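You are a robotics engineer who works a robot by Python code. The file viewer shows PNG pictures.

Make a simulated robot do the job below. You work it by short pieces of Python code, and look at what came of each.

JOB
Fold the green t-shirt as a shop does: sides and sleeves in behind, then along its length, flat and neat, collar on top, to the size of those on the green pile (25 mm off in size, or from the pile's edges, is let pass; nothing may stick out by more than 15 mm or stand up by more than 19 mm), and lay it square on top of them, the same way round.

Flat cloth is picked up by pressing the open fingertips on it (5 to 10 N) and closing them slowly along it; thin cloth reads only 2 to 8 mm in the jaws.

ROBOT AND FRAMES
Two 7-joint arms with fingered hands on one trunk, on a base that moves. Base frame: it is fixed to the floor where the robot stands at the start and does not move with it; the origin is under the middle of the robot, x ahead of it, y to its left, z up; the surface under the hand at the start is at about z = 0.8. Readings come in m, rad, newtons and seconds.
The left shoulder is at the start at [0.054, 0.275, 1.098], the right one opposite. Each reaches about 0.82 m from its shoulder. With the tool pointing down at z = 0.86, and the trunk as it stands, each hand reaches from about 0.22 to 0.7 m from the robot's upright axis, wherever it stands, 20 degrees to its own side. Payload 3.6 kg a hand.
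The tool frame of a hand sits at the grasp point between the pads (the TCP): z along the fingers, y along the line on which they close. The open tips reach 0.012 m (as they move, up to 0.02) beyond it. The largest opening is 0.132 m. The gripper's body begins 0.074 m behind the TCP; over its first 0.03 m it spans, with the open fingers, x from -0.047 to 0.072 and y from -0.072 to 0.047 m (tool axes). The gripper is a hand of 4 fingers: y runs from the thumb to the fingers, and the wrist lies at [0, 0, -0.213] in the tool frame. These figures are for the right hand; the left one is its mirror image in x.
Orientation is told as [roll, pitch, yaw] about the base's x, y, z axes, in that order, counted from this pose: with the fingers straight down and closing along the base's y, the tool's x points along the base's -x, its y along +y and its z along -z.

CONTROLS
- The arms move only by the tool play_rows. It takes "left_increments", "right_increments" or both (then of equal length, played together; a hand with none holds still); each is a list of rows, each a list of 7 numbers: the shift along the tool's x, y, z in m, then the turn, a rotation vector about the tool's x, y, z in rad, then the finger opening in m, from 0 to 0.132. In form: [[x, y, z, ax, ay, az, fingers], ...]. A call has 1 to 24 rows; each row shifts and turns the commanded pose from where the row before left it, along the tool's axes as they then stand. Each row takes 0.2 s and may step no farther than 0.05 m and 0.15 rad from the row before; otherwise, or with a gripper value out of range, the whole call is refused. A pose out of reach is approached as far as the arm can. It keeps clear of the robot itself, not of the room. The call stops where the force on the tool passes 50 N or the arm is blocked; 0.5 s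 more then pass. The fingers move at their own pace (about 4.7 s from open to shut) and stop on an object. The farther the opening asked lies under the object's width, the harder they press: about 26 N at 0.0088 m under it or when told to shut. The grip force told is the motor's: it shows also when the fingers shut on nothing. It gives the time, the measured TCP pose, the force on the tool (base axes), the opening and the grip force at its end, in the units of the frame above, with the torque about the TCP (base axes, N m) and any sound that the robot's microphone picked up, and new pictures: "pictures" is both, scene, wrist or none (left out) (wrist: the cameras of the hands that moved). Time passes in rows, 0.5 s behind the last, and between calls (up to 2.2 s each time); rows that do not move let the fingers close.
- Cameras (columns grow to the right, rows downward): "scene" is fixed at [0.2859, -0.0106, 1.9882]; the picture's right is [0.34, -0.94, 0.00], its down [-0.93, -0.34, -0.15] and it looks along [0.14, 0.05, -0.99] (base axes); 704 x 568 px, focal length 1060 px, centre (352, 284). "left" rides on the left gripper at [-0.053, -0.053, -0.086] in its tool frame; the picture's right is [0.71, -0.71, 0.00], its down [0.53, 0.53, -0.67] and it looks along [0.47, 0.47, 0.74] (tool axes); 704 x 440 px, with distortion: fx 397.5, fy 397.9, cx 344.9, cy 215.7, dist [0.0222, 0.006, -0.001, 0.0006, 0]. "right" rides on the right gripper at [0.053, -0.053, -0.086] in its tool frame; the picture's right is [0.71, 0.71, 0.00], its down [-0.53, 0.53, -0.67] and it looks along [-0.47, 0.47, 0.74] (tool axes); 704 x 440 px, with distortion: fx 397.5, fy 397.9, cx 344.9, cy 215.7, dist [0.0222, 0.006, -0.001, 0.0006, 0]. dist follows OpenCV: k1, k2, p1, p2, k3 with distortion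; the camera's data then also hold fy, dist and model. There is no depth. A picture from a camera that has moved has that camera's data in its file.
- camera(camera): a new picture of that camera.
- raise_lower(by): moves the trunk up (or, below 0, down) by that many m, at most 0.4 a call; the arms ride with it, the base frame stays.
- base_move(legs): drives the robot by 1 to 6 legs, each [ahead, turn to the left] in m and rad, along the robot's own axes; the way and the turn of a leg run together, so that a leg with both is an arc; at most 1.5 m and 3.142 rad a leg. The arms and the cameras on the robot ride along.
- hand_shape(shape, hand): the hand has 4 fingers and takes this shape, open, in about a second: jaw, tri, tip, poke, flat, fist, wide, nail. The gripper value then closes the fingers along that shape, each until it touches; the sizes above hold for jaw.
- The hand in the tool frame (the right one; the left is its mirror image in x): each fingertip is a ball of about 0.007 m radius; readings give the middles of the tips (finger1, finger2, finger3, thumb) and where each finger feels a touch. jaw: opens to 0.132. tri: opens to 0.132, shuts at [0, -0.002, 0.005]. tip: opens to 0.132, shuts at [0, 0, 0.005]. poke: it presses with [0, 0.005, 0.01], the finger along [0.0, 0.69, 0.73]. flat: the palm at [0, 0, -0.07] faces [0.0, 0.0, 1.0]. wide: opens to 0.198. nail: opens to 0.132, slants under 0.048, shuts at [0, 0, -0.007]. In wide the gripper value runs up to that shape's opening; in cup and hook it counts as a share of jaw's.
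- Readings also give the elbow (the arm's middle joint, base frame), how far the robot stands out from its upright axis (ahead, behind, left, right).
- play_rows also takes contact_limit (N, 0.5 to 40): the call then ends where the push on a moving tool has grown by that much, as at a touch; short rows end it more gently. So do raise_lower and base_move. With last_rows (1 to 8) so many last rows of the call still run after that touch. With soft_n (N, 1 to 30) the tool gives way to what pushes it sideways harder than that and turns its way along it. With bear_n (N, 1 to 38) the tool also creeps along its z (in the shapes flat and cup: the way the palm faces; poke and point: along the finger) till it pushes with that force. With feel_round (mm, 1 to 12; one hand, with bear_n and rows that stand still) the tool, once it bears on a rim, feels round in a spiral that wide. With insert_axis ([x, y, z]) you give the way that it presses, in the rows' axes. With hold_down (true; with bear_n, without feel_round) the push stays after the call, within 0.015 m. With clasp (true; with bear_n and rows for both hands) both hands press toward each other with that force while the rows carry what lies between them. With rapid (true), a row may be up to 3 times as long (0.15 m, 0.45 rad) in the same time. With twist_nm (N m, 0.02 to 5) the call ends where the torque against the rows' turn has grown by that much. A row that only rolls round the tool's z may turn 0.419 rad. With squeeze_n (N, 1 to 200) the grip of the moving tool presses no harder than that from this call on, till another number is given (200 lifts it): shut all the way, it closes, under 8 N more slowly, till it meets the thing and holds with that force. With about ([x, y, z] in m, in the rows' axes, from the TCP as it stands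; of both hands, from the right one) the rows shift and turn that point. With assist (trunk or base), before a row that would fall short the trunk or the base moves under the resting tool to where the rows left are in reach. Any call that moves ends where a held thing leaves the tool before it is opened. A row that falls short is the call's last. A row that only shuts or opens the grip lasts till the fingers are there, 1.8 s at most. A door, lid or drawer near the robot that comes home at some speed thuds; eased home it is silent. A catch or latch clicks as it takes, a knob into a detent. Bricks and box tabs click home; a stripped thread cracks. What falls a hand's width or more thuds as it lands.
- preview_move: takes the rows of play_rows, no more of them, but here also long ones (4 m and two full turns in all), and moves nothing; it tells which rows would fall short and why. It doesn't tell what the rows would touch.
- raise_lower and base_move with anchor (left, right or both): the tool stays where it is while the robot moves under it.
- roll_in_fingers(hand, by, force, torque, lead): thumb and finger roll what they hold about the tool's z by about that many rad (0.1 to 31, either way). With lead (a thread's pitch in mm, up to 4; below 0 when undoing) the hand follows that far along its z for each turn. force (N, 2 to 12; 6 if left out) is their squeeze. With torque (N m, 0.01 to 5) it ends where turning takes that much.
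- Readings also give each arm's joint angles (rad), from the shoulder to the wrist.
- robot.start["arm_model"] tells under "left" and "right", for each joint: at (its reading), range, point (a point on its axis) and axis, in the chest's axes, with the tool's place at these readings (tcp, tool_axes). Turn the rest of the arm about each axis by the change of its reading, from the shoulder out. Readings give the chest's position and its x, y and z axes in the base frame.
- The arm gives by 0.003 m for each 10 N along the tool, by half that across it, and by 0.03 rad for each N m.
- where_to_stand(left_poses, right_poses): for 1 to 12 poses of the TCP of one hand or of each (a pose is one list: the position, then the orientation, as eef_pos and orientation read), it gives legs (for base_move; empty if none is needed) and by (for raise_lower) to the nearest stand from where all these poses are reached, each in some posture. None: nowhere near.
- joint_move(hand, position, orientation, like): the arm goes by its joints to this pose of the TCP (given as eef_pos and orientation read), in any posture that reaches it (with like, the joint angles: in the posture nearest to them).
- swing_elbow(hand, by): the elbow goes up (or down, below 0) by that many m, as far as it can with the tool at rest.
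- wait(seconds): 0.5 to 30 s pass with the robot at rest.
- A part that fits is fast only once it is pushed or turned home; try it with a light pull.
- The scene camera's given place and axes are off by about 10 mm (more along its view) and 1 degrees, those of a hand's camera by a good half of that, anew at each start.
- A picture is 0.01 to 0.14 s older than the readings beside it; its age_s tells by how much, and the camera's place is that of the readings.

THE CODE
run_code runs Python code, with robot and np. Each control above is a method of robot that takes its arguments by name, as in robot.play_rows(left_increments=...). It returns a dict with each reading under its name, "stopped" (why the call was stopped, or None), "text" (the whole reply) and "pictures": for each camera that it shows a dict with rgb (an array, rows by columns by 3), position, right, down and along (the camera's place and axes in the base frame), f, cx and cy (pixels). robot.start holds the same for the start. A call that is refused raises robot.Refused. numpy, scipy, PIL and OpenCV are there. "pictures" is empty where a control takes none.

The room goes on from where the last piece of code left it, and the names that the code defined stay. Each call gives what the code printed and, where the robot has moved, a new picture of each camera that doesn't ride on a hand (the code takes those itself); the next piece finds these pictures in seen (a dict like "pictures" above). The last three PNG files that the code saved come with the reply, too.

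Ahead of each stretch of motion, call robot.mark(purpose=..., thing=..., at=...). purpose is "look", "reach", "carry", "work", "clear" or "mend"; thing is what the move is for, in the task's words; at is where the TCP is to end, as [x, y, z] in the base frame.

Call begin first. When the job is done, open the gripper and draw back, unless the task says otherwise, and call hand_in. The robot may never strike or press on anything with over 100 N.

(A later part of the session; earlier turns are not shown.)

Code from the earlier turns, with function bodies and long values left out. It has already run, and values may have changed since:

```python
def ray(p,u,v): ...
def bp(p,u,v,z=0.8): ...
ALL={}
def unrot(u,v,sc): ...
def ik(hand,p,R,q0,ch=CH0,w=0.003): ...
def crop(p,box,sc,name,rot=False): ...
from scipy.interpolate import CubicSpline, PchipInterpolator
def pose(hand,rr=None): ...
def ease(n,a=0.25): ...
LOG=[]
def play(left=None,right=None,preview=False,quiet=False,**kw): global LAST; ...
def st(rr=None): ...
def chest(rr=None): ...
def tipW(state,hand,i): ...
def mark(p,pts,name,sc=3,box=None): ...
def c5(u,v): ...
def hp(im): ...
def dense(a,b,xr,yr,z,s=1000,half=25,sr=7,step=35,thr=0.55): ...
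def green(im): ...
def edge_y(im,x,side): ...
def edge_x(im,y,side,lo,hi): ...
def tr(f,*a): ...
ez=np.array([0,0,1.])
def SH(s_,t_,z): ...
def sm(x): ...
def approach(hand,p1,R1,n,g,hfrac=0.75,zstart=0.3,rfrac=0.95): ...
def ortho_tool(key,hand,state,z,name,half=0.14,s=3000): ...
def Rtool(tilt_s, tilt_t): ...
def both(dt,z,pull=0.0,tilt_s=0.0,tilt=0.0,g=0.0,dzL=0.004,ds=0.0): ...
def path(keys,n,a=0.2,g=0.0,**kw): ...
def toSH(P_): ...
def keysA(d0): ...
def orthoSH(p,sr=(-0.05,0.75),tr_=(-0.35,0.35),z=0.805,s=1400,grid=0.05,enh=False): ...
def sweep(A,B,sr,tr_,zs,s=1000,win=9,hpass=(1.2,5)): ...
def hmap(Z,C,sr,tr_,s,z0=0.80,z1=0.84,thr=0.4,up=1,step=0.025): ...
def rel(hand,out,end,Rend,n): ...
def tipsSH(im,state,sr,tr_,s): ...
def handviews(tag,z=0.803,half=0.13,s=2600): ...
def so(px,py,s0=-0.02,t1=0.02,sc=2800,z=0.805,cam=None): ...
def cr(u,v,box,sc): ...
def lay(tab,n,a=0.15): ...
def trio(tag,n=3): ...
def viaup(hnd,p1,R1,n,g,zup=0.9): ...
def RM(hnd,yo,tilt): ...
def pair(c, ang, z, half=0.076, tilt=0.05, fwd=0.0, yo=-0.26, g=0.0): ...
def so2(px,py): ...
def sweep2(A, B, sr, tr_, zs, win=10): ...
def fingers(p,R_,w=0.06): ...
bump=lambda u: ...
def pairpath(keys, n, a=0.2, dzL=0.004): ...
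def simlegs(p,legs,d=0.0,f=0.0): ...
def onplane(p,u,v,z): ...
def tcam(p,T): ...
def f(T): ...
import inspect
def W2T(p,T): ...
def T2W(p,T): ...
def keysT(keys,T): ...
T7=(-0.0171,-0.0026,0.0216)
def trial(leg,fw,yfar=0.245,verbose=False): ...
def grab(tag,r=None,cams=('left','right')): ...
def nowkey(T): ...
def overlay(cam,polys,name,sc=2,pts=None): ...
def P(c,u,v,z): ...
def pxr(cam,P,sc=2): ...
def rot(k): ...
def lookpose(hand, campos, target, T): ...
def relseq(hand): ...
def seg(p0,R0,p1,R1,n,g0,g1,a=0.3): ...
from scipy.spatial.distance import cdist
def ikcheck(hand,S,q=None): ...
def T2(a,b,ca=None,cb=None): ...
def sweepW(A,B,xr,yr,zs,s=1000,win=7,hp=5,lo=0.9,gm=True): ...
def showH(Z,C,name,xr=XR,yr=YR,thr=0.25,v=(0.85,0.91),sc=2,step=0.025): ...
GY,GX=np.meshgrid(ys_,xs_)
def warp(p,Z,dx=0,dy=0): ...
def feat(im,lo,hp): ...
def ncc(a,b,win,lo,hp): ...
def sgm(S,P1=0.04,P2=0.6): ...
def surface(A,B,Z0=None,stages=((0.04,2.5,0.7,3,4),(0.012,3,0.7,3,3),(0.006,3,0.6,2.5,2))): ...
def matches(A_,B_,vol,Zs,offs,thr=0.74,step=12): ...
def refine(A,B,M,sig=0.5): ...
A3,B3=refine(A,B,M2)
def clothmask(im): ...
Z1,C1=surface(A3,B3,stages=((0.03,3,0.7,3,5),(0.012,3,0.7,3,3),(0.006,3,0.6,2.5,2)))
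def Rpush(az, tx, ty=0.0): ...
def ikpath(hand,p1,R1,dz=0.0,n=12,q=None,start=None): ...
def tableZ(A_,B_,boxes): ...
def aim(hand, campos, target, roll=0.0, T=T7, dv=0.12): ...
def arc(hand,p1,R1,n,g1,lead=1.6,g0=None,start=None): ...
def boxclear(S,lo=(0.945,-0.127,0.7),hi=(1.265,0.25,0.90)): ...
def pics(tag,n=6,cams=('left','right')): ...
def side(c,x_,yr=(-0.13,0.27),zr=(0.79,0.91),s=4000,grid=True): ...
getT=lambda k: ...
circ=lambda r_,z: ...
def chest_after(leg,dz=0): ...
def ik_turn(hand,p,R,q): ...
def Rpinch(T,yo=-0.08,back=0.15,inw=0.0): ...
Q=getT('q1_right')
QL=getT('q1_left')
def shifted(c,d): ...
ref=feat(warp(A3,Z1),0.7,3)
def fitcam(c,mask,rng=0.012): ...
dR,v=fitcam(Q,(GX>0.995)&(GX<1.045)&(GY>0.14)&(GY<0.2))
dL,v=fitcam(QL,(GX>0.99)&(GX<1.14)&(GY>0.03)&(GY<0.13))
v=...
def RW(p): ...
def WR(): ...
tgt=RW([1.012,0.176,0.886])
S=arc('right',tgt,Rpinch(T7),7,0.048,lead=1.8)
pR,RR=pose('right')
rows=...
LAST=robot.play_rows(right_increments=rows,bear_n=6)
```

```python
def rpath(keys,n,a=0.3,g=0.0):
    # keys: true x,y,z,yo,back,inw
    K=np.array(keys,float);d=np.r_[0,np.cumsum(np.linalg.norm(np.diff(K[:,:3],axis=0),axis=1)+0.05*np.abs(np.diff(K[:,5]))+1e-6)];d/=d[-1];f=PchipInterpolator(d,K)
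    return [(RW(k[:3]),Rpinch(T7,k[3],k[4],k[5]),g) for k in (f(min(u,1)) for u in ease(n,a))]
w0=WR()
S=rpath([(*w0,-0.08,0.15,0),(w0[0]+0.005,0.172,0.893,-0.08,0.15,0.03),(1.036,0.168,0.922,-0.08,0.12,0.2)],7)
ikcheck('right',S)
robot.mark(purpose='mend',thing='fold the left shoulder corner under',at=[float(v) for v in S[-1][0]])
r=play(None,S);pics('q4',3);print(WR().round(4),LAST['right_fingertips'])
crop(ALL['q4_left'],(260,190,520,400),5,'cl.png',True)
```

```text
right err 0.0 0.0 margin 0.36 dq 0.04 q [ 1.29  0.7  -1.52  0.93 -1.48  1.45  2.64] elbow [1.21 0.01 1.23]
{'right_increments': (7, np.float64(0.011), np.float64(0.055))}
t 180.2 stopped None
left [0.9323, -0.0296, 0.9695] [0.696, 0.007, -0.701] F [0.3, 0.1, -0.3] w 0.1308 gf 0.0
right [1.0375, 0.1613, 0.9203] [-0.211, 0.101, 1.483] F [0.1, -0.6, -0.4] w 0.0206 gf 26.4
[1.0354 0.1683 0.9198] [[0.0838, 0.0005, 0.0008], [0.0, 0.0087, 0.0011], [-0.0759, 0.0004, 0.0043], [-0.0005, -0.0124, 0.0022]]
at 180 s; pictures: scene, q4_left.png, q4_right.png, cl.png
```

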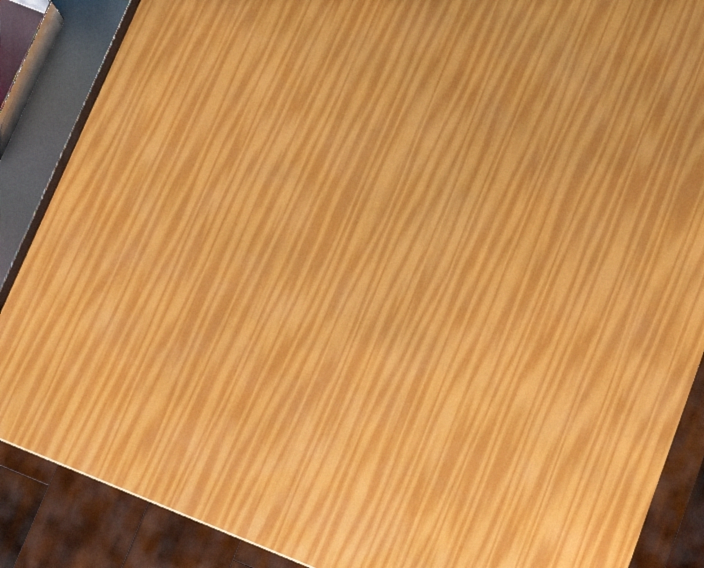

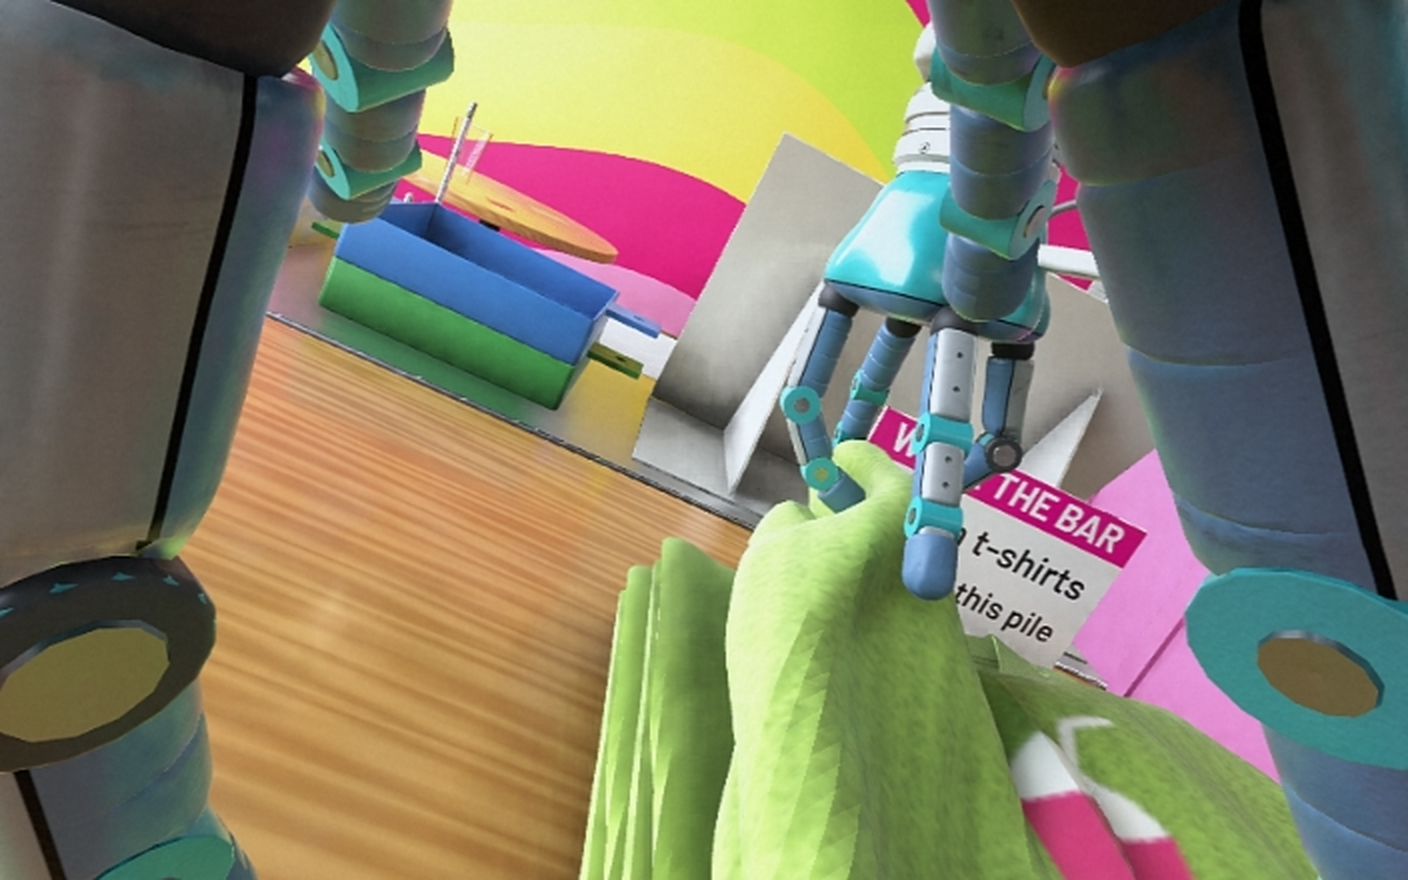

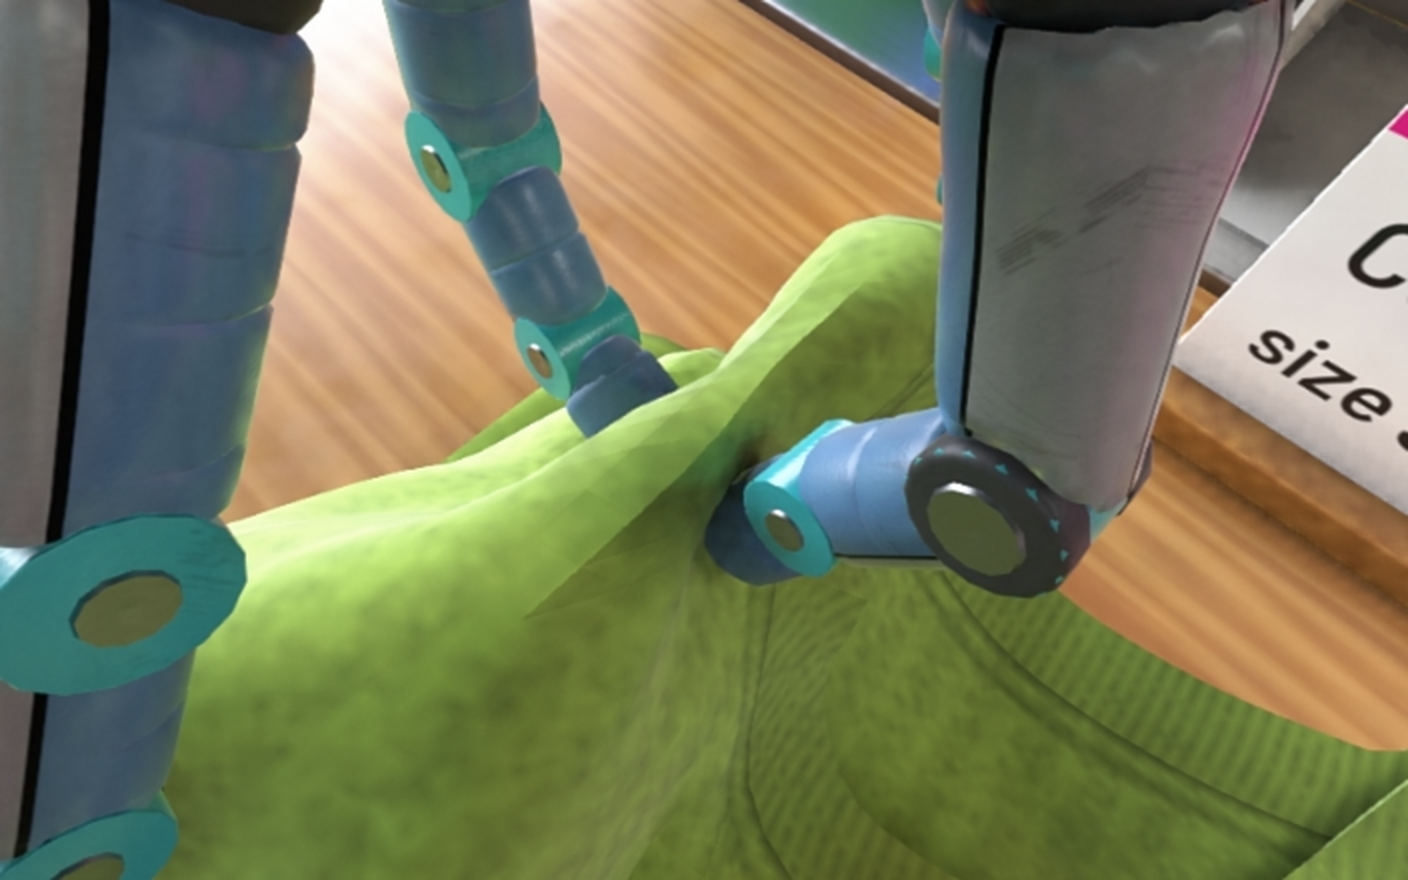

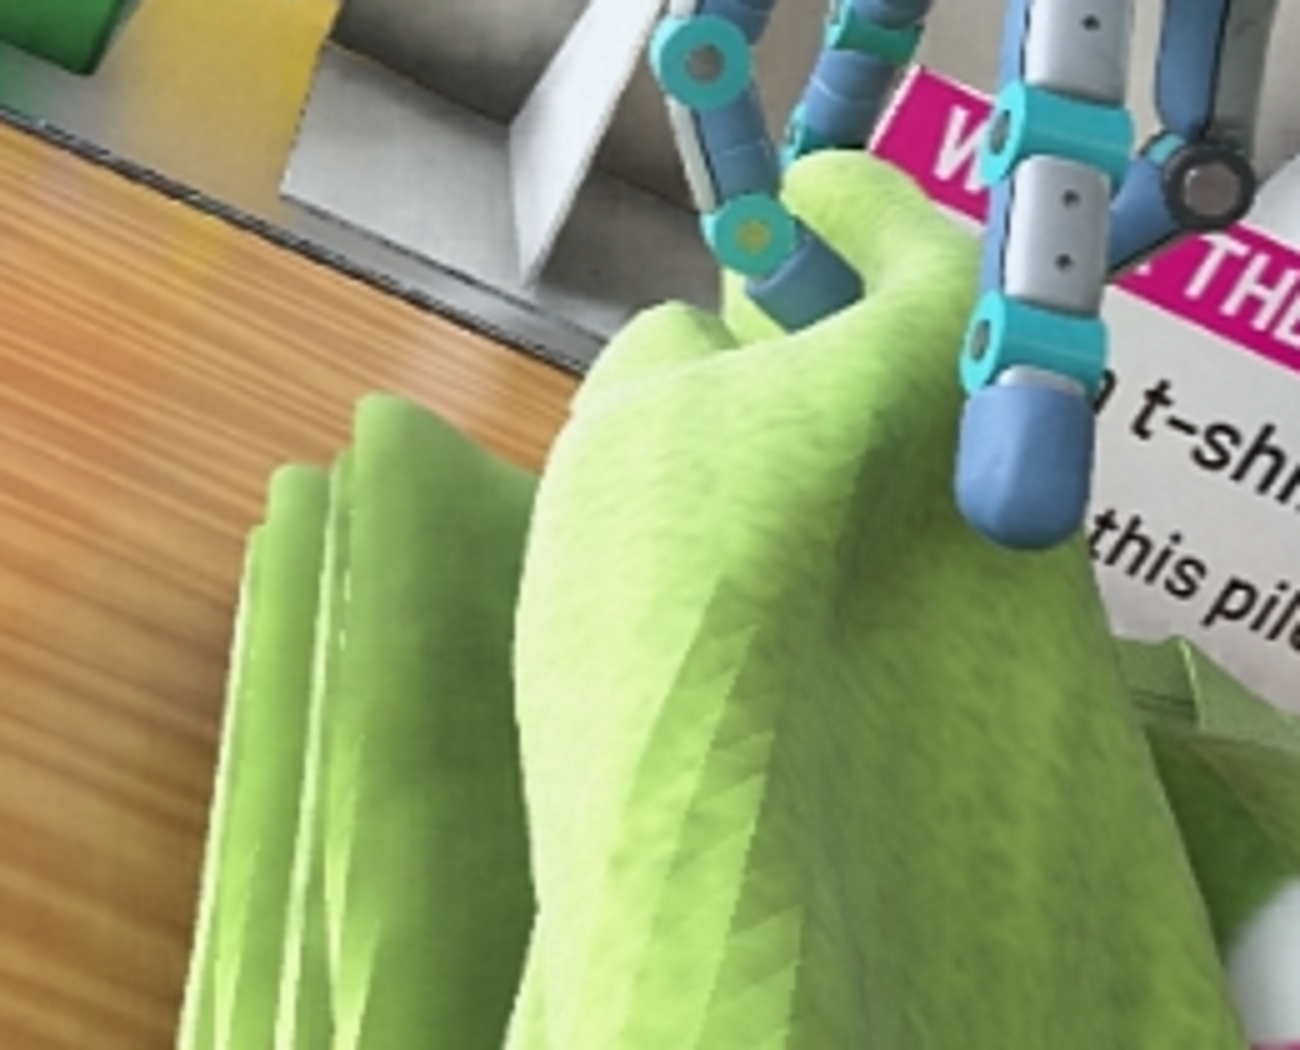

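```python
c0,Cx=chest();q0=np.array(LAST['right_joint angles']);print(c0,q0)
for dz in(0,-0.12):
  for (x_,y_,z_) in((1.045,0.165,0.915),(1.02,0.172,0.885)):
    for back,inw,yo in((0.0,0.6,0),(0,0.75,0),(0,0.9,0),(-0.1,0.9,0),(0,0.9,0.15),(0,1.05,0.1)):
        q=q0.copy()
        for u in(0.3,0.6,1,1): q,ep,er,el=ik('right',RW([x_,y_,z_]),Rpinch(T7,-0.08+(yo+0.08)*u,0.12+(back-0.12)*u,0.2+(inw-0.2)*u),q,(c0+ez*dz,Cx))
        print(dz,(x_,z_),back,inw,yo,np.round(q,2),round(ep,4),round(er,3))
QL=shifted(getT('q4_left'),dL)
def ony(c,u,v,y):
    d=ray(c,*unrot(u,v,2));return (c['position']+d*(y-c['position'][1])/d[1]).round(3)
for u,v in((875,510),(783,503),(757,532),(735,570),(727,640),(735,740),(713,840),(672,540),(650,700)): print((u,v),[ony(QL,u,v,y_).tolist() for y_ in(0.19,0.165,0.13,0.09,0.05)])
```

```text
[ 1.0341 -0.4661  1.2618] [ 1.29   0.709 -1.524  0.939 -1.482  1.45   2.653]
0 (1.045, 0.915) 0.0 0.6 0 [ 1.33  0.45 -1.71  0.69 -1.63  1.64  2.61] 0.0 0.0
0 (1.045, 0.915) 0 0.75 0 [ 1.3   0.17 -1.77  0.2  -1.69  1.72  2.39] 0.0009 0.005
0 (1.045, 0.915) 0 0.9 0 [ 1.28  0.14 -1.78  0.19 -1.79  1.77  2.4 ] 0.0109 0.057
0 (1.045, 0.915) -0.1 0.9 0 [ 1.28  0.11 -1.84  0.19 -1.79  1.74  2.41] 0.0034 0.018
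0 (1.045, 0.915) 0 0.9 0.15 [ 1.28  0.14 -1.78  0.19 -1.79  1.77  2.25] 0.0109 0.057
0 (1.045, 0.915) 0 1.05 0.1 [ 1.26  0.11 -1.78  0.19 -1.89  1.83  2.31] 0.021 0.109
0 (1.02, 0.885) 0.0 0.6 0 [ 1.27  0.18 -1.69  0.19 -1.67  1.58  2.39] 0.005 0.027
0 (1.02, 0.885) 0 0.75 0 [ 1.26  0.14 -1.71  0.19 -1.76  1.64  2.42] 0.0151 0.08
0 (1.02, 0.885) 0 0.9 0 [ 1.25  0.11 -1.71  0.19 -1.86  1.7   2.44] 0.0255 0.135
0 (1.02, 0.885) -0.1 0.9 0 [ 1.25  0.09 -1.76  0.19 -1.88  1.67  2.45] 0.0183 0.097
0 (1.02, 0.885) 0 0.9 0.15 [ 1.25  0.11 -1.71  0.19 -1.86  1.7   2.29] 0.0255 0.135
0 (1.02, 0.885) 0 1.05 0.1 [ 1.23  0.08 -1.71  0.19 -1.96  1.75  2.34] 0.036 0.19
-0.12 (1.045, 0.915) 0.0 0.6 0 [ 1.52  0.64 -1.66  0.97 -1.57  1.82  2.68] 0.0 0.0
-0.12 (1.045, 0.915) 0 0.75 0 [ 1.52  0.52 -1.73  0.81 -1.6   1.91  2.61] 0.0 0.0
-0.12 (1.045, 0.915) 0 0.9 0 [ 1.51  0.36 -1.83  0.57 -1.62  1.98  2.5 ] 0.0 0.0
-0.12 (1.045, 0.915) -0.1 0.9 0 [ 1.52  0.44 -1.81  0.8  -1.68  1.95  2.61] 0.0 0.0
-0.12 (1.045, 0.915) 0 0.9 0.15 [ 1.51  0.36 -1.83  0.57 -1.62  1.98  2.35] 0.0 0.0
-0.12 (1.045, 0.915) 0 1.05 0.1 [ 1.48  0.13 -2.37  0.2  -1.28  1.98  2.18] 0.003 0.015
-0.12 (1.02, 0.885) 0.0 0.6 0 [ 1.48  0.48 -1.68  0.72 -1.59  1.79  2.59] 0.0 0.0
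-0.12 (1.02, 0.885) 0 0.75 0 [ 1.46  0.27 -1.75  0.36 -1.65  1.87  2.42] 0.0 0.0
-0.12 (1.02, 0.885) 0 0.9 0 [ 1.43  0.15 -1.78  0.19 -1.75  1.91  2.33] 0.0081 0.041
-0.12 (1.02, 0.885) -0.1 0.9 0 [ 1.43  0.14 -1.85  0.22 -1.74  1.88  2.35] 0.0002 0.001
-0.12 (1.02, 0.885) 0 0.9 0.15 [ 1.43  0.15 -1.79  0.19 -1.75  1.91  2.18] 0.0081 0.041
-0.12 (1.02, 0.885) 0 1.05 0.1 [ 1.41  0.12 -1.79  0.19 -1.86  1.96  2.22] 0.0173 0.086
(875, 510) [[1.05, 0.19, 0.911], [1.039, 0.165, 0.918], [1.023, 0.13, 0.927], [1.006, 0.09, 0.938], [0.988, 0.05, 0.949]]
(783, 503) [[1.011, 0.19, 0.896], [1.003, 0.165, 0.904], [0.992, 0.13, 0.916], [0.979, 0.09, 0.928], [0.966, 0.05, 0.941]]
(757, 532) [[1.007, 0.19, 0.879], [0.999, 0.165, 0.889], [0.989, 0.13, 0.902], [0.976, 0.09, 0.917], [0.964, 0.05, 0.932]]
(735, 570) [[1.007, 0.19, 0.858], [0.999, 0.165, 0.869], [0.988, 0.13, 0.885], [0.976, 0.09, 0.902], [0.964, 0.05, 0.92]]
(727, 640) [[1.019, 0.19, 0.825], [1.011, 0.165, 0.838], [0.999, 0.13, 0.857], [0.985, 0.09, 0.879], [0.971, 0.05, 0.901]]
(735, 740) [[1.048, 0.19, 0.776], [1.037, 0.165, 0.794], [1.022, 0.13, 0.818], [1.004, 0.09, 0.846], [0.987, 0.05, 0.874]]
(713, 840) [[1.065, 0.19, 0.717], [1.053, 0.165, 0.739], [1.036, 0.13, 0.77], [1.016, 0.09, 0.805], [0.997, 0.05, 0.841]]
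(672, 540) [[0.975, 0.19, 0.86], [0.969, 0.165, 0.871], [0.962, 0.13, 0.886], [0.954, 0.09, 0.903], [0.946, 0.05, 0.921]]
(650, 700) [[1.001, 0.19, 0.78], [0.993, 0.165, 0.797], [0.983, 0.13, 0.821], [0.972, 0.09, 0.849], [0.961, 0.05, 0.876]]
at 180 s; pictures: none, as the robot has not moved
```

```python
c0,Cx=chest();ql=np.array(LAST['left_joint angles'])
for dz in(-0.05,-0.1,-0.16): ql,ep,er,el=ik('left',*pose('left'),ql,(c0+ez*dz,Cx))
print(np.round(ql,2),ep,er,el)
LAST=robot.raise_lower(by=-0.16,anchor='both');LOG.append(LAST);st();print(LAST['chest position'],LAST['chest axes'],LAST['right_joint angles'],LAST['left_joint angles'])
w0=WR();print(w0)
S=rpath([(*w0,-0.08,0.12,0.2),(1.043,0.168,0.922,-0.03,-0.03,0.9)],8)
ikcheck('right',S)
print('hands apart',cdist(fingers(*pose('left'),0.13),fingers(S[-1][0],S[-1][1],0.02)).min())
if LAST['stopped'] is None:
    o=play(None,S,preview=True)
```

```text
[ 1.47  0.37 -1.14  1.68 -1.89  1.05 -2.76] 5.277752958290413e-06 5.0600803804866183e-05 [ 0.61478539 -0.3062824   1.0976834 ]
t 183.2 stopped None
left [0.9318, -0.0298, 0.9702] [0.696, 0.008, -0.703] F [0.0, 0.0, -0.6] w 0.1308 gf 0.0
right [1.0371, 0.1606, 0.9217] [-0.211, 0.101, 1.483] F [0.2, -0.5, -0.3] w 0.0206 gf 25.9
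[1.0294, -0.4586, 1.101] [[-0.5098, 0.8589, -0.0488], [-0.8599, -0.5104, 0.0001], [-0.0249, 0.042, 0.9988]] [1.559, 0.922, -1.445, 1.18, -1.384, 1.709, 2.747] [1.499, 0.382, -1.121, 1.717, -1.915, 1.077, -2.728]
[1.03494311 0.16758744 0.92116007]
right err 0.0 0.0 margin 0.03 dq 0.13 q [ 1.69  0.49 -1.94  0.82 -1.48  1.98  2.62] elbow [ 1.11 -0.    1.14]
hands apart 0.10390931152179866
{'right_increments': (8, np.float64(0.0013), np.float64(0.114))}
every row is in reach
right fingertips at the last pose, as now bent (base frame): [[1.049, 0.077, 0.918], [1.042, 0.161, 0.915], [1.047, 0.237, 0.922], [1.055, 0.161, 0.93]]
at 183 s; pictures: scene
```

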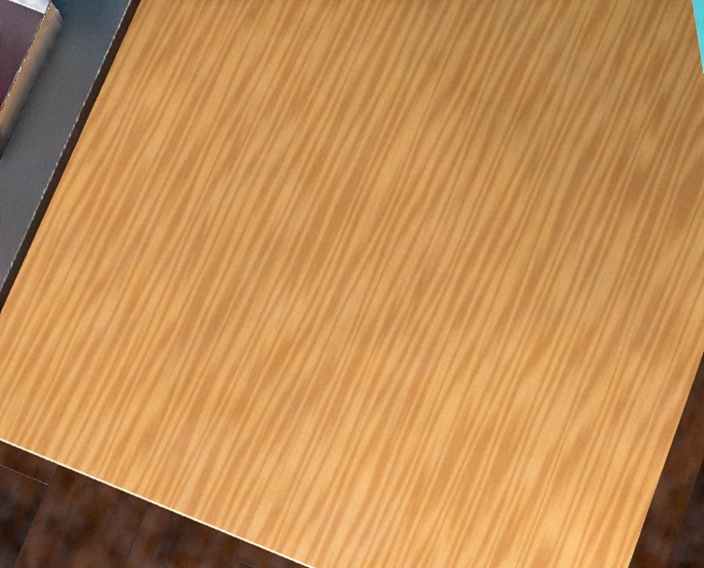

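```python
S=rpath([(*w0,-0.08,0.12,0.2),(1.044,0.167,0.922,-0.03,0.03,0.9)],8)
r=play(None,S);pics('q5',3);print(WR().round(4),LAST['right_fingertips'],LAST['right_joint angles'])
crop(ALL['q5_left'],(260,190,520,400),5,'cl.png',True)
QL=shifted(getT('q5_left'),dL)
```

```text
{'right_increments': (8, np.float64(0.0015), np.float64(0.112))}
t 185.4 stopped None
left [0.9319, -0.0299, 0.9691] [0.696, 0.008, -0.703] F [0.2, 0.4, -0.7] w 0.1308 gf 0.1
right [1.0463, 0.1599, 0.9212] [-0.897, -0.005, 1.548] F [0.2, -0.8, 0.1] w 0.0197 gf 25.9
[1.0441 0.1667 0.9207] [[0.0838, 0.0005, 0.0008], [0.0, 0.0055, -0.0016], [-0.0759, 0.0004, 0.0043], [-0.0001, -0.013, 0.0038]] [1.716, 0.45, -2.058, 0.742, -1.344, 1.962, 2.574]
at 186 s; pictures: scene, q5_left.png, q5_right.png, cl.png
```

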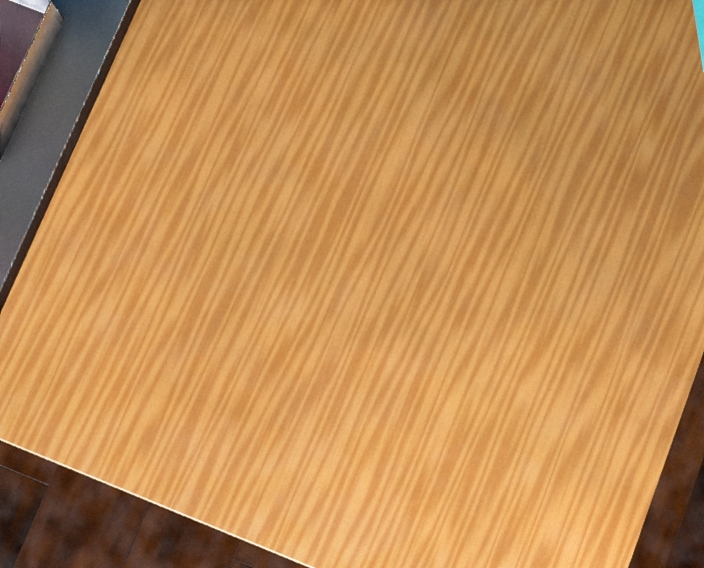

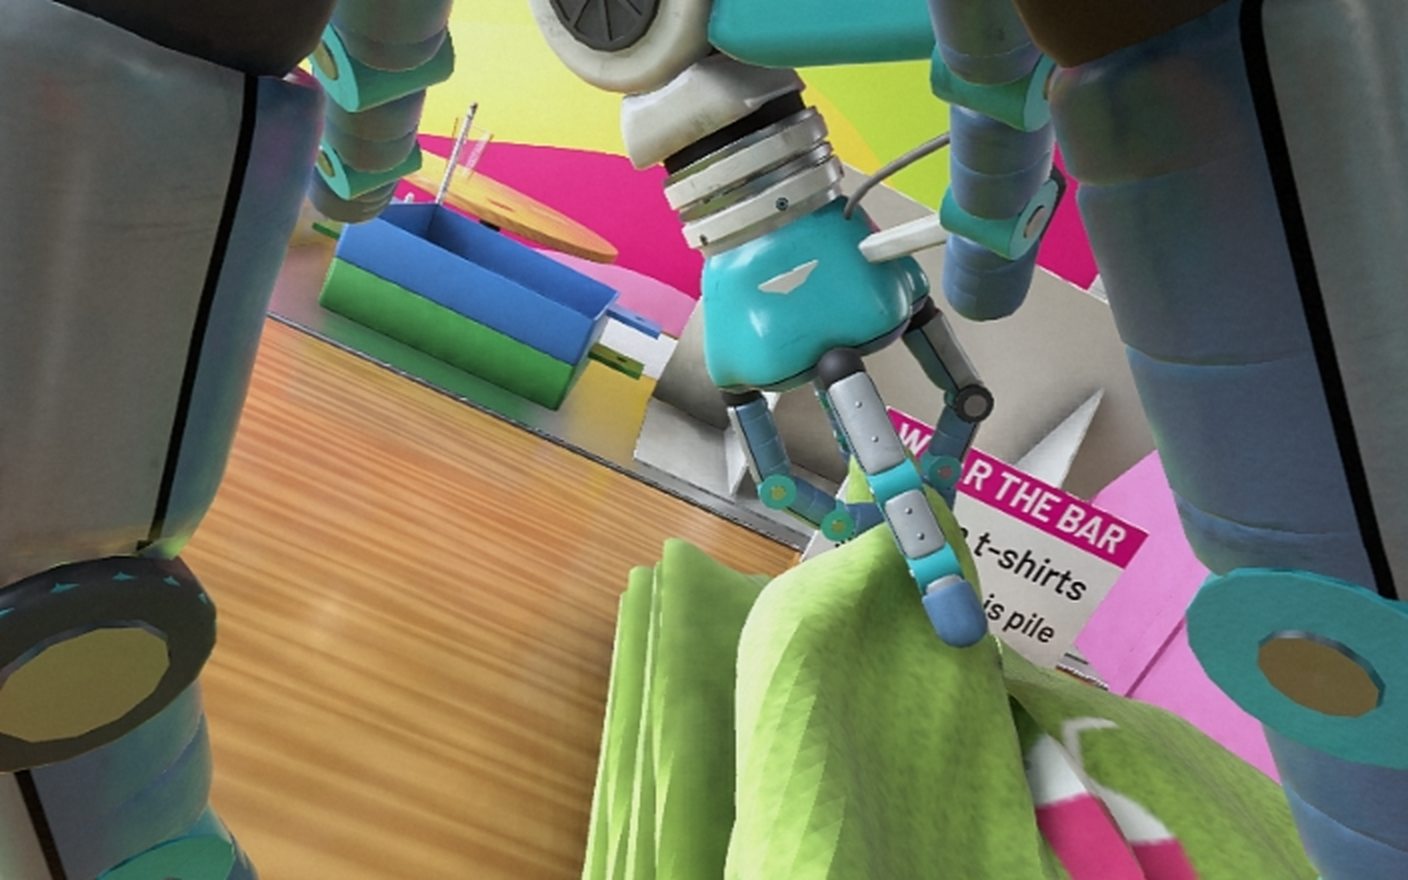

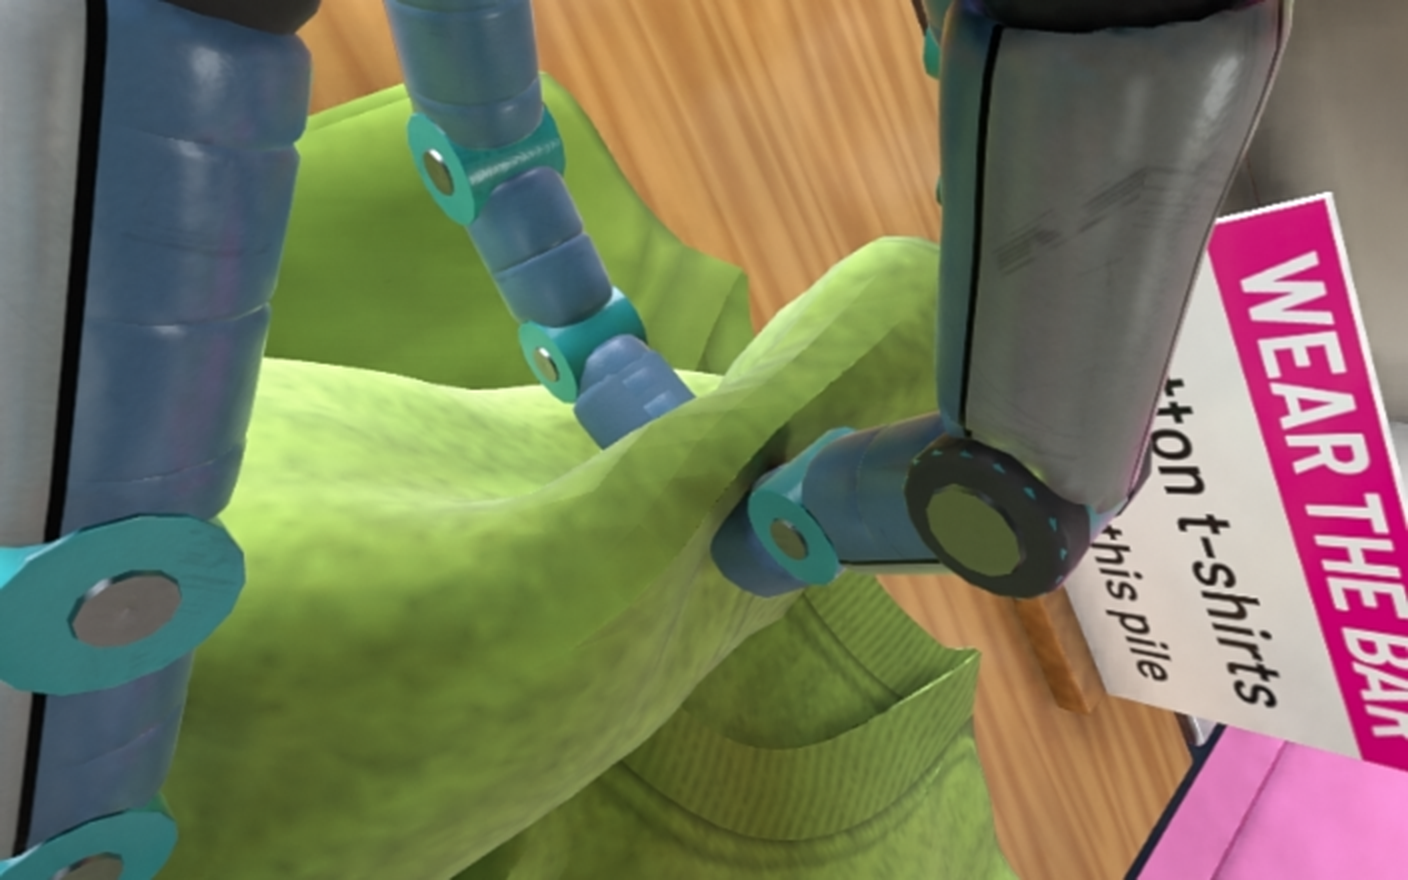

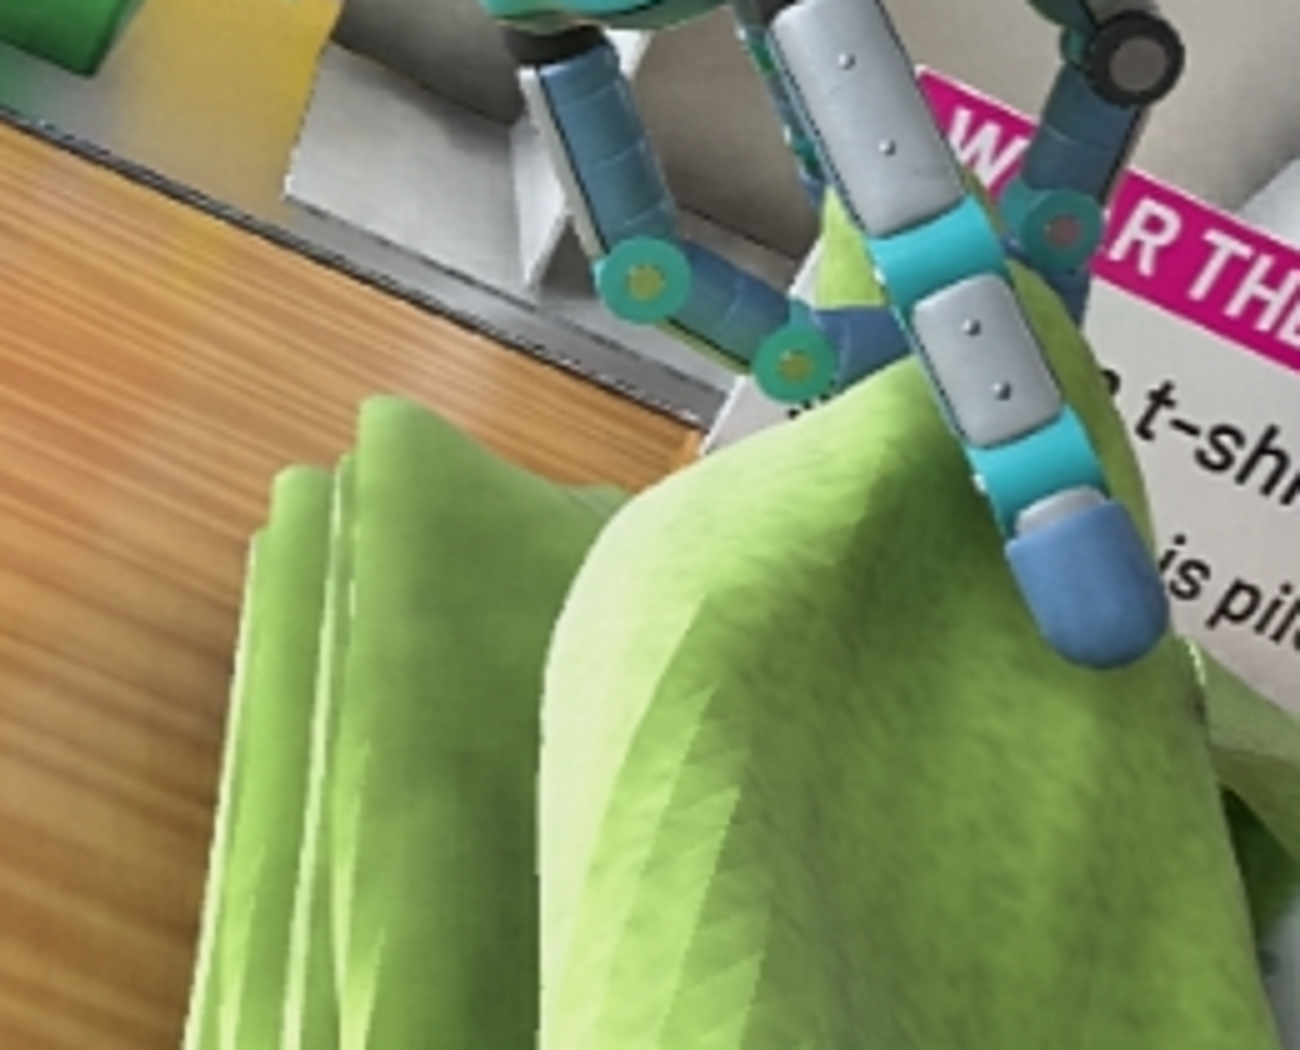

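```python
Q=shifted(getT('q5_right'),dR);print(Q['position'].round(3))
for u,v in((262,358),(360,368),(470,388),(570,383),(700,375),(745,268),(545,75),(310,125)):
    print((u,v),[bp(Q,*unrot(u,v,2),z).round(3).tolist() for z in(0.855,0.87,0.885,0.9)])
for u,v in((785,573),(755,600),(740,640),(736,700),(736,790),(725,870)): print((u,v),[ony(QL,u,v,y_).tolist() for y_ in(0.17,0.14,0.11,0.08,0.05,0.02)])
```

```text
[1.01  0.114 1.018]
(262, 358) [[1.001, 0.133, 0.855], [1.002, 0.131, 0.87], [1.002, 0.129, 0.885], [1.003, 0.127, 0.9]]
(360, 368) [[1.01, 0.145, 0.855], [1.01, 0.143, 0.87], [1.01, 0.14, 0.885], [1.01, 0.137, 0.9]]
(470, 388) [[1.024, 0.161, 0.855], [1.023, 0.157, 0.87], [1.022, 0.152, 0.885], [1.02, 0.148, 0.9]]
(570, 383) [[1.035, 0.18, 0.855], [1.032, 0.174, 0.87], [1.03, 0.168, 0.885], [1.028, 0.162, 0.9]]
(700, 375) [[1.051, 0.21, 0.855], [1.047, 0.201, 0.87], [1.043, 0.192, 0.885], [1.039, 0.183, 0.9]]
(745, 268) [[1.035, 0.237, 0.855], [1.033, 0.225, 0.87], [1.03, 0.214, 0.885], [1.028, 0.203, 0.9]]
(545, 75) [[0.977, 0.212, 0.855], [0.98, 0.203, 0.87], [0.983, 0.194, 0.885], [0.986, 0.185, 0.9]]
(310, 125) [[0.969, 0.163, 0.855], [0.973, 0.159, 0.87], [0.977, 0.154, 0.885], [0.981, 0.15, 0.9]]
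(785, 573) [[1.021, 0.17, 0.874], [1.009, 0.14, 0.887], [0.998, 0.11, 0.899], [0.987, 0.08, 0.911], [0.976, 0.05, 0.924], [0.965, 0.02, 0.936]]
(755, 600) [[1.015, 0.17, 0.858], [1.004, 0.14, 0.872], [0.994, 0.11, 0.886], [0.983, 0.08, 0.9], [0.972, 0.05, 0.914], [0.962, 0.02, 0.928]]
(740, 640) [[1.018, 0.17, 0.837], [1.007, 0.14, 0.853], [0.996, 0.11, 0.869], [0.985, 0.08, 0.886], [0.974, 0.05, 0.902], [0.963, 0.02, 0.918]]
(736, 700) [[1.03, 0.17, 0.809], [1.018, 0.14, 0.828], [1.006, 0.11, 0.847], [0.994, 0.08, 0.866], [0.981, 0.05, 0.885], [0.969, 0.02, 0.904]]
(736, 790) [[1.052, 0.17, 0.765], [1.038, 0.14, 0.788], [1.024, 0.11, 0.811], [1.009, 0.08, 0.835], [0.995, 0.05, 0.858], [0.98, 0.02, 0.881]]
(725, 870) [[1.069, 0.17, 0.72], [1.053, 0.14, 0.748], [1.037, 0.11, 0.776], [1.021, 0.08, 0.803], [1.005, 0.05, 0.831], [0.989, 0.02, 0.859]]
at 186 s; pictures: none, as the robot has not moved
```

```python
w0=WR()
S=rpath([(*w0,-0.03,0.03,0.9),(1.043,0.168,0.905,-0.03,0.03,0.88),(1.034,0.170,0.893,-0.05,0.07,0.78),(1.023,0.172,0.888,-0.08,0.12,0.62)],9)
ikcheck('right',S)
robot.mark(purpose='mend',thing='fold the left shoulder corner under',at=[float(v) for v in S[-1][0]])
r=play(None,S);pics('q6',3);print(WR().round(4),LAST['right_fingertips'],LAST['right_joint angles'])
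crop(ALL['q6_left'],(260,190,520,400),5,'cl.png',True)
```

```text
right err 0.0 0.0 margin 0.05 dq 0.03 q [ 1.66  0.48 -1.95  0.65 -1.25  1.83  2.59] elbow [ 1.11 -0.    1.13]
{'right_increments': (9, np.float64(0.0069), np.float64(0.064))}
t 187.8 stopped None
left [0.9317, -0.03, 0.969] [0.696, 0.008, -0.703] F [0.2, 0.1, -0.4] w 0.1308 gf 0.1
right [1.0251, 0.165, 0.8891] [-0.632, 0.051, 1.457] F [0.3, -0.3, 0.5] w 0.0191 gf 25.8
[1.023  0.1722 0.8886] [[0.0838, 0.0005, 0.0008], [0.0005, 0.0079, -0.0001], [-0.0759, 0.0004, 0.0043], [0.0005, -0.0129, 0.0025]] [1.662, 0.49, -1.943, 0.665, -1.251, 1.833, 2.592]
at 188 s; pictures: scene, q6_left.png, q6_right.png, cl.png
```

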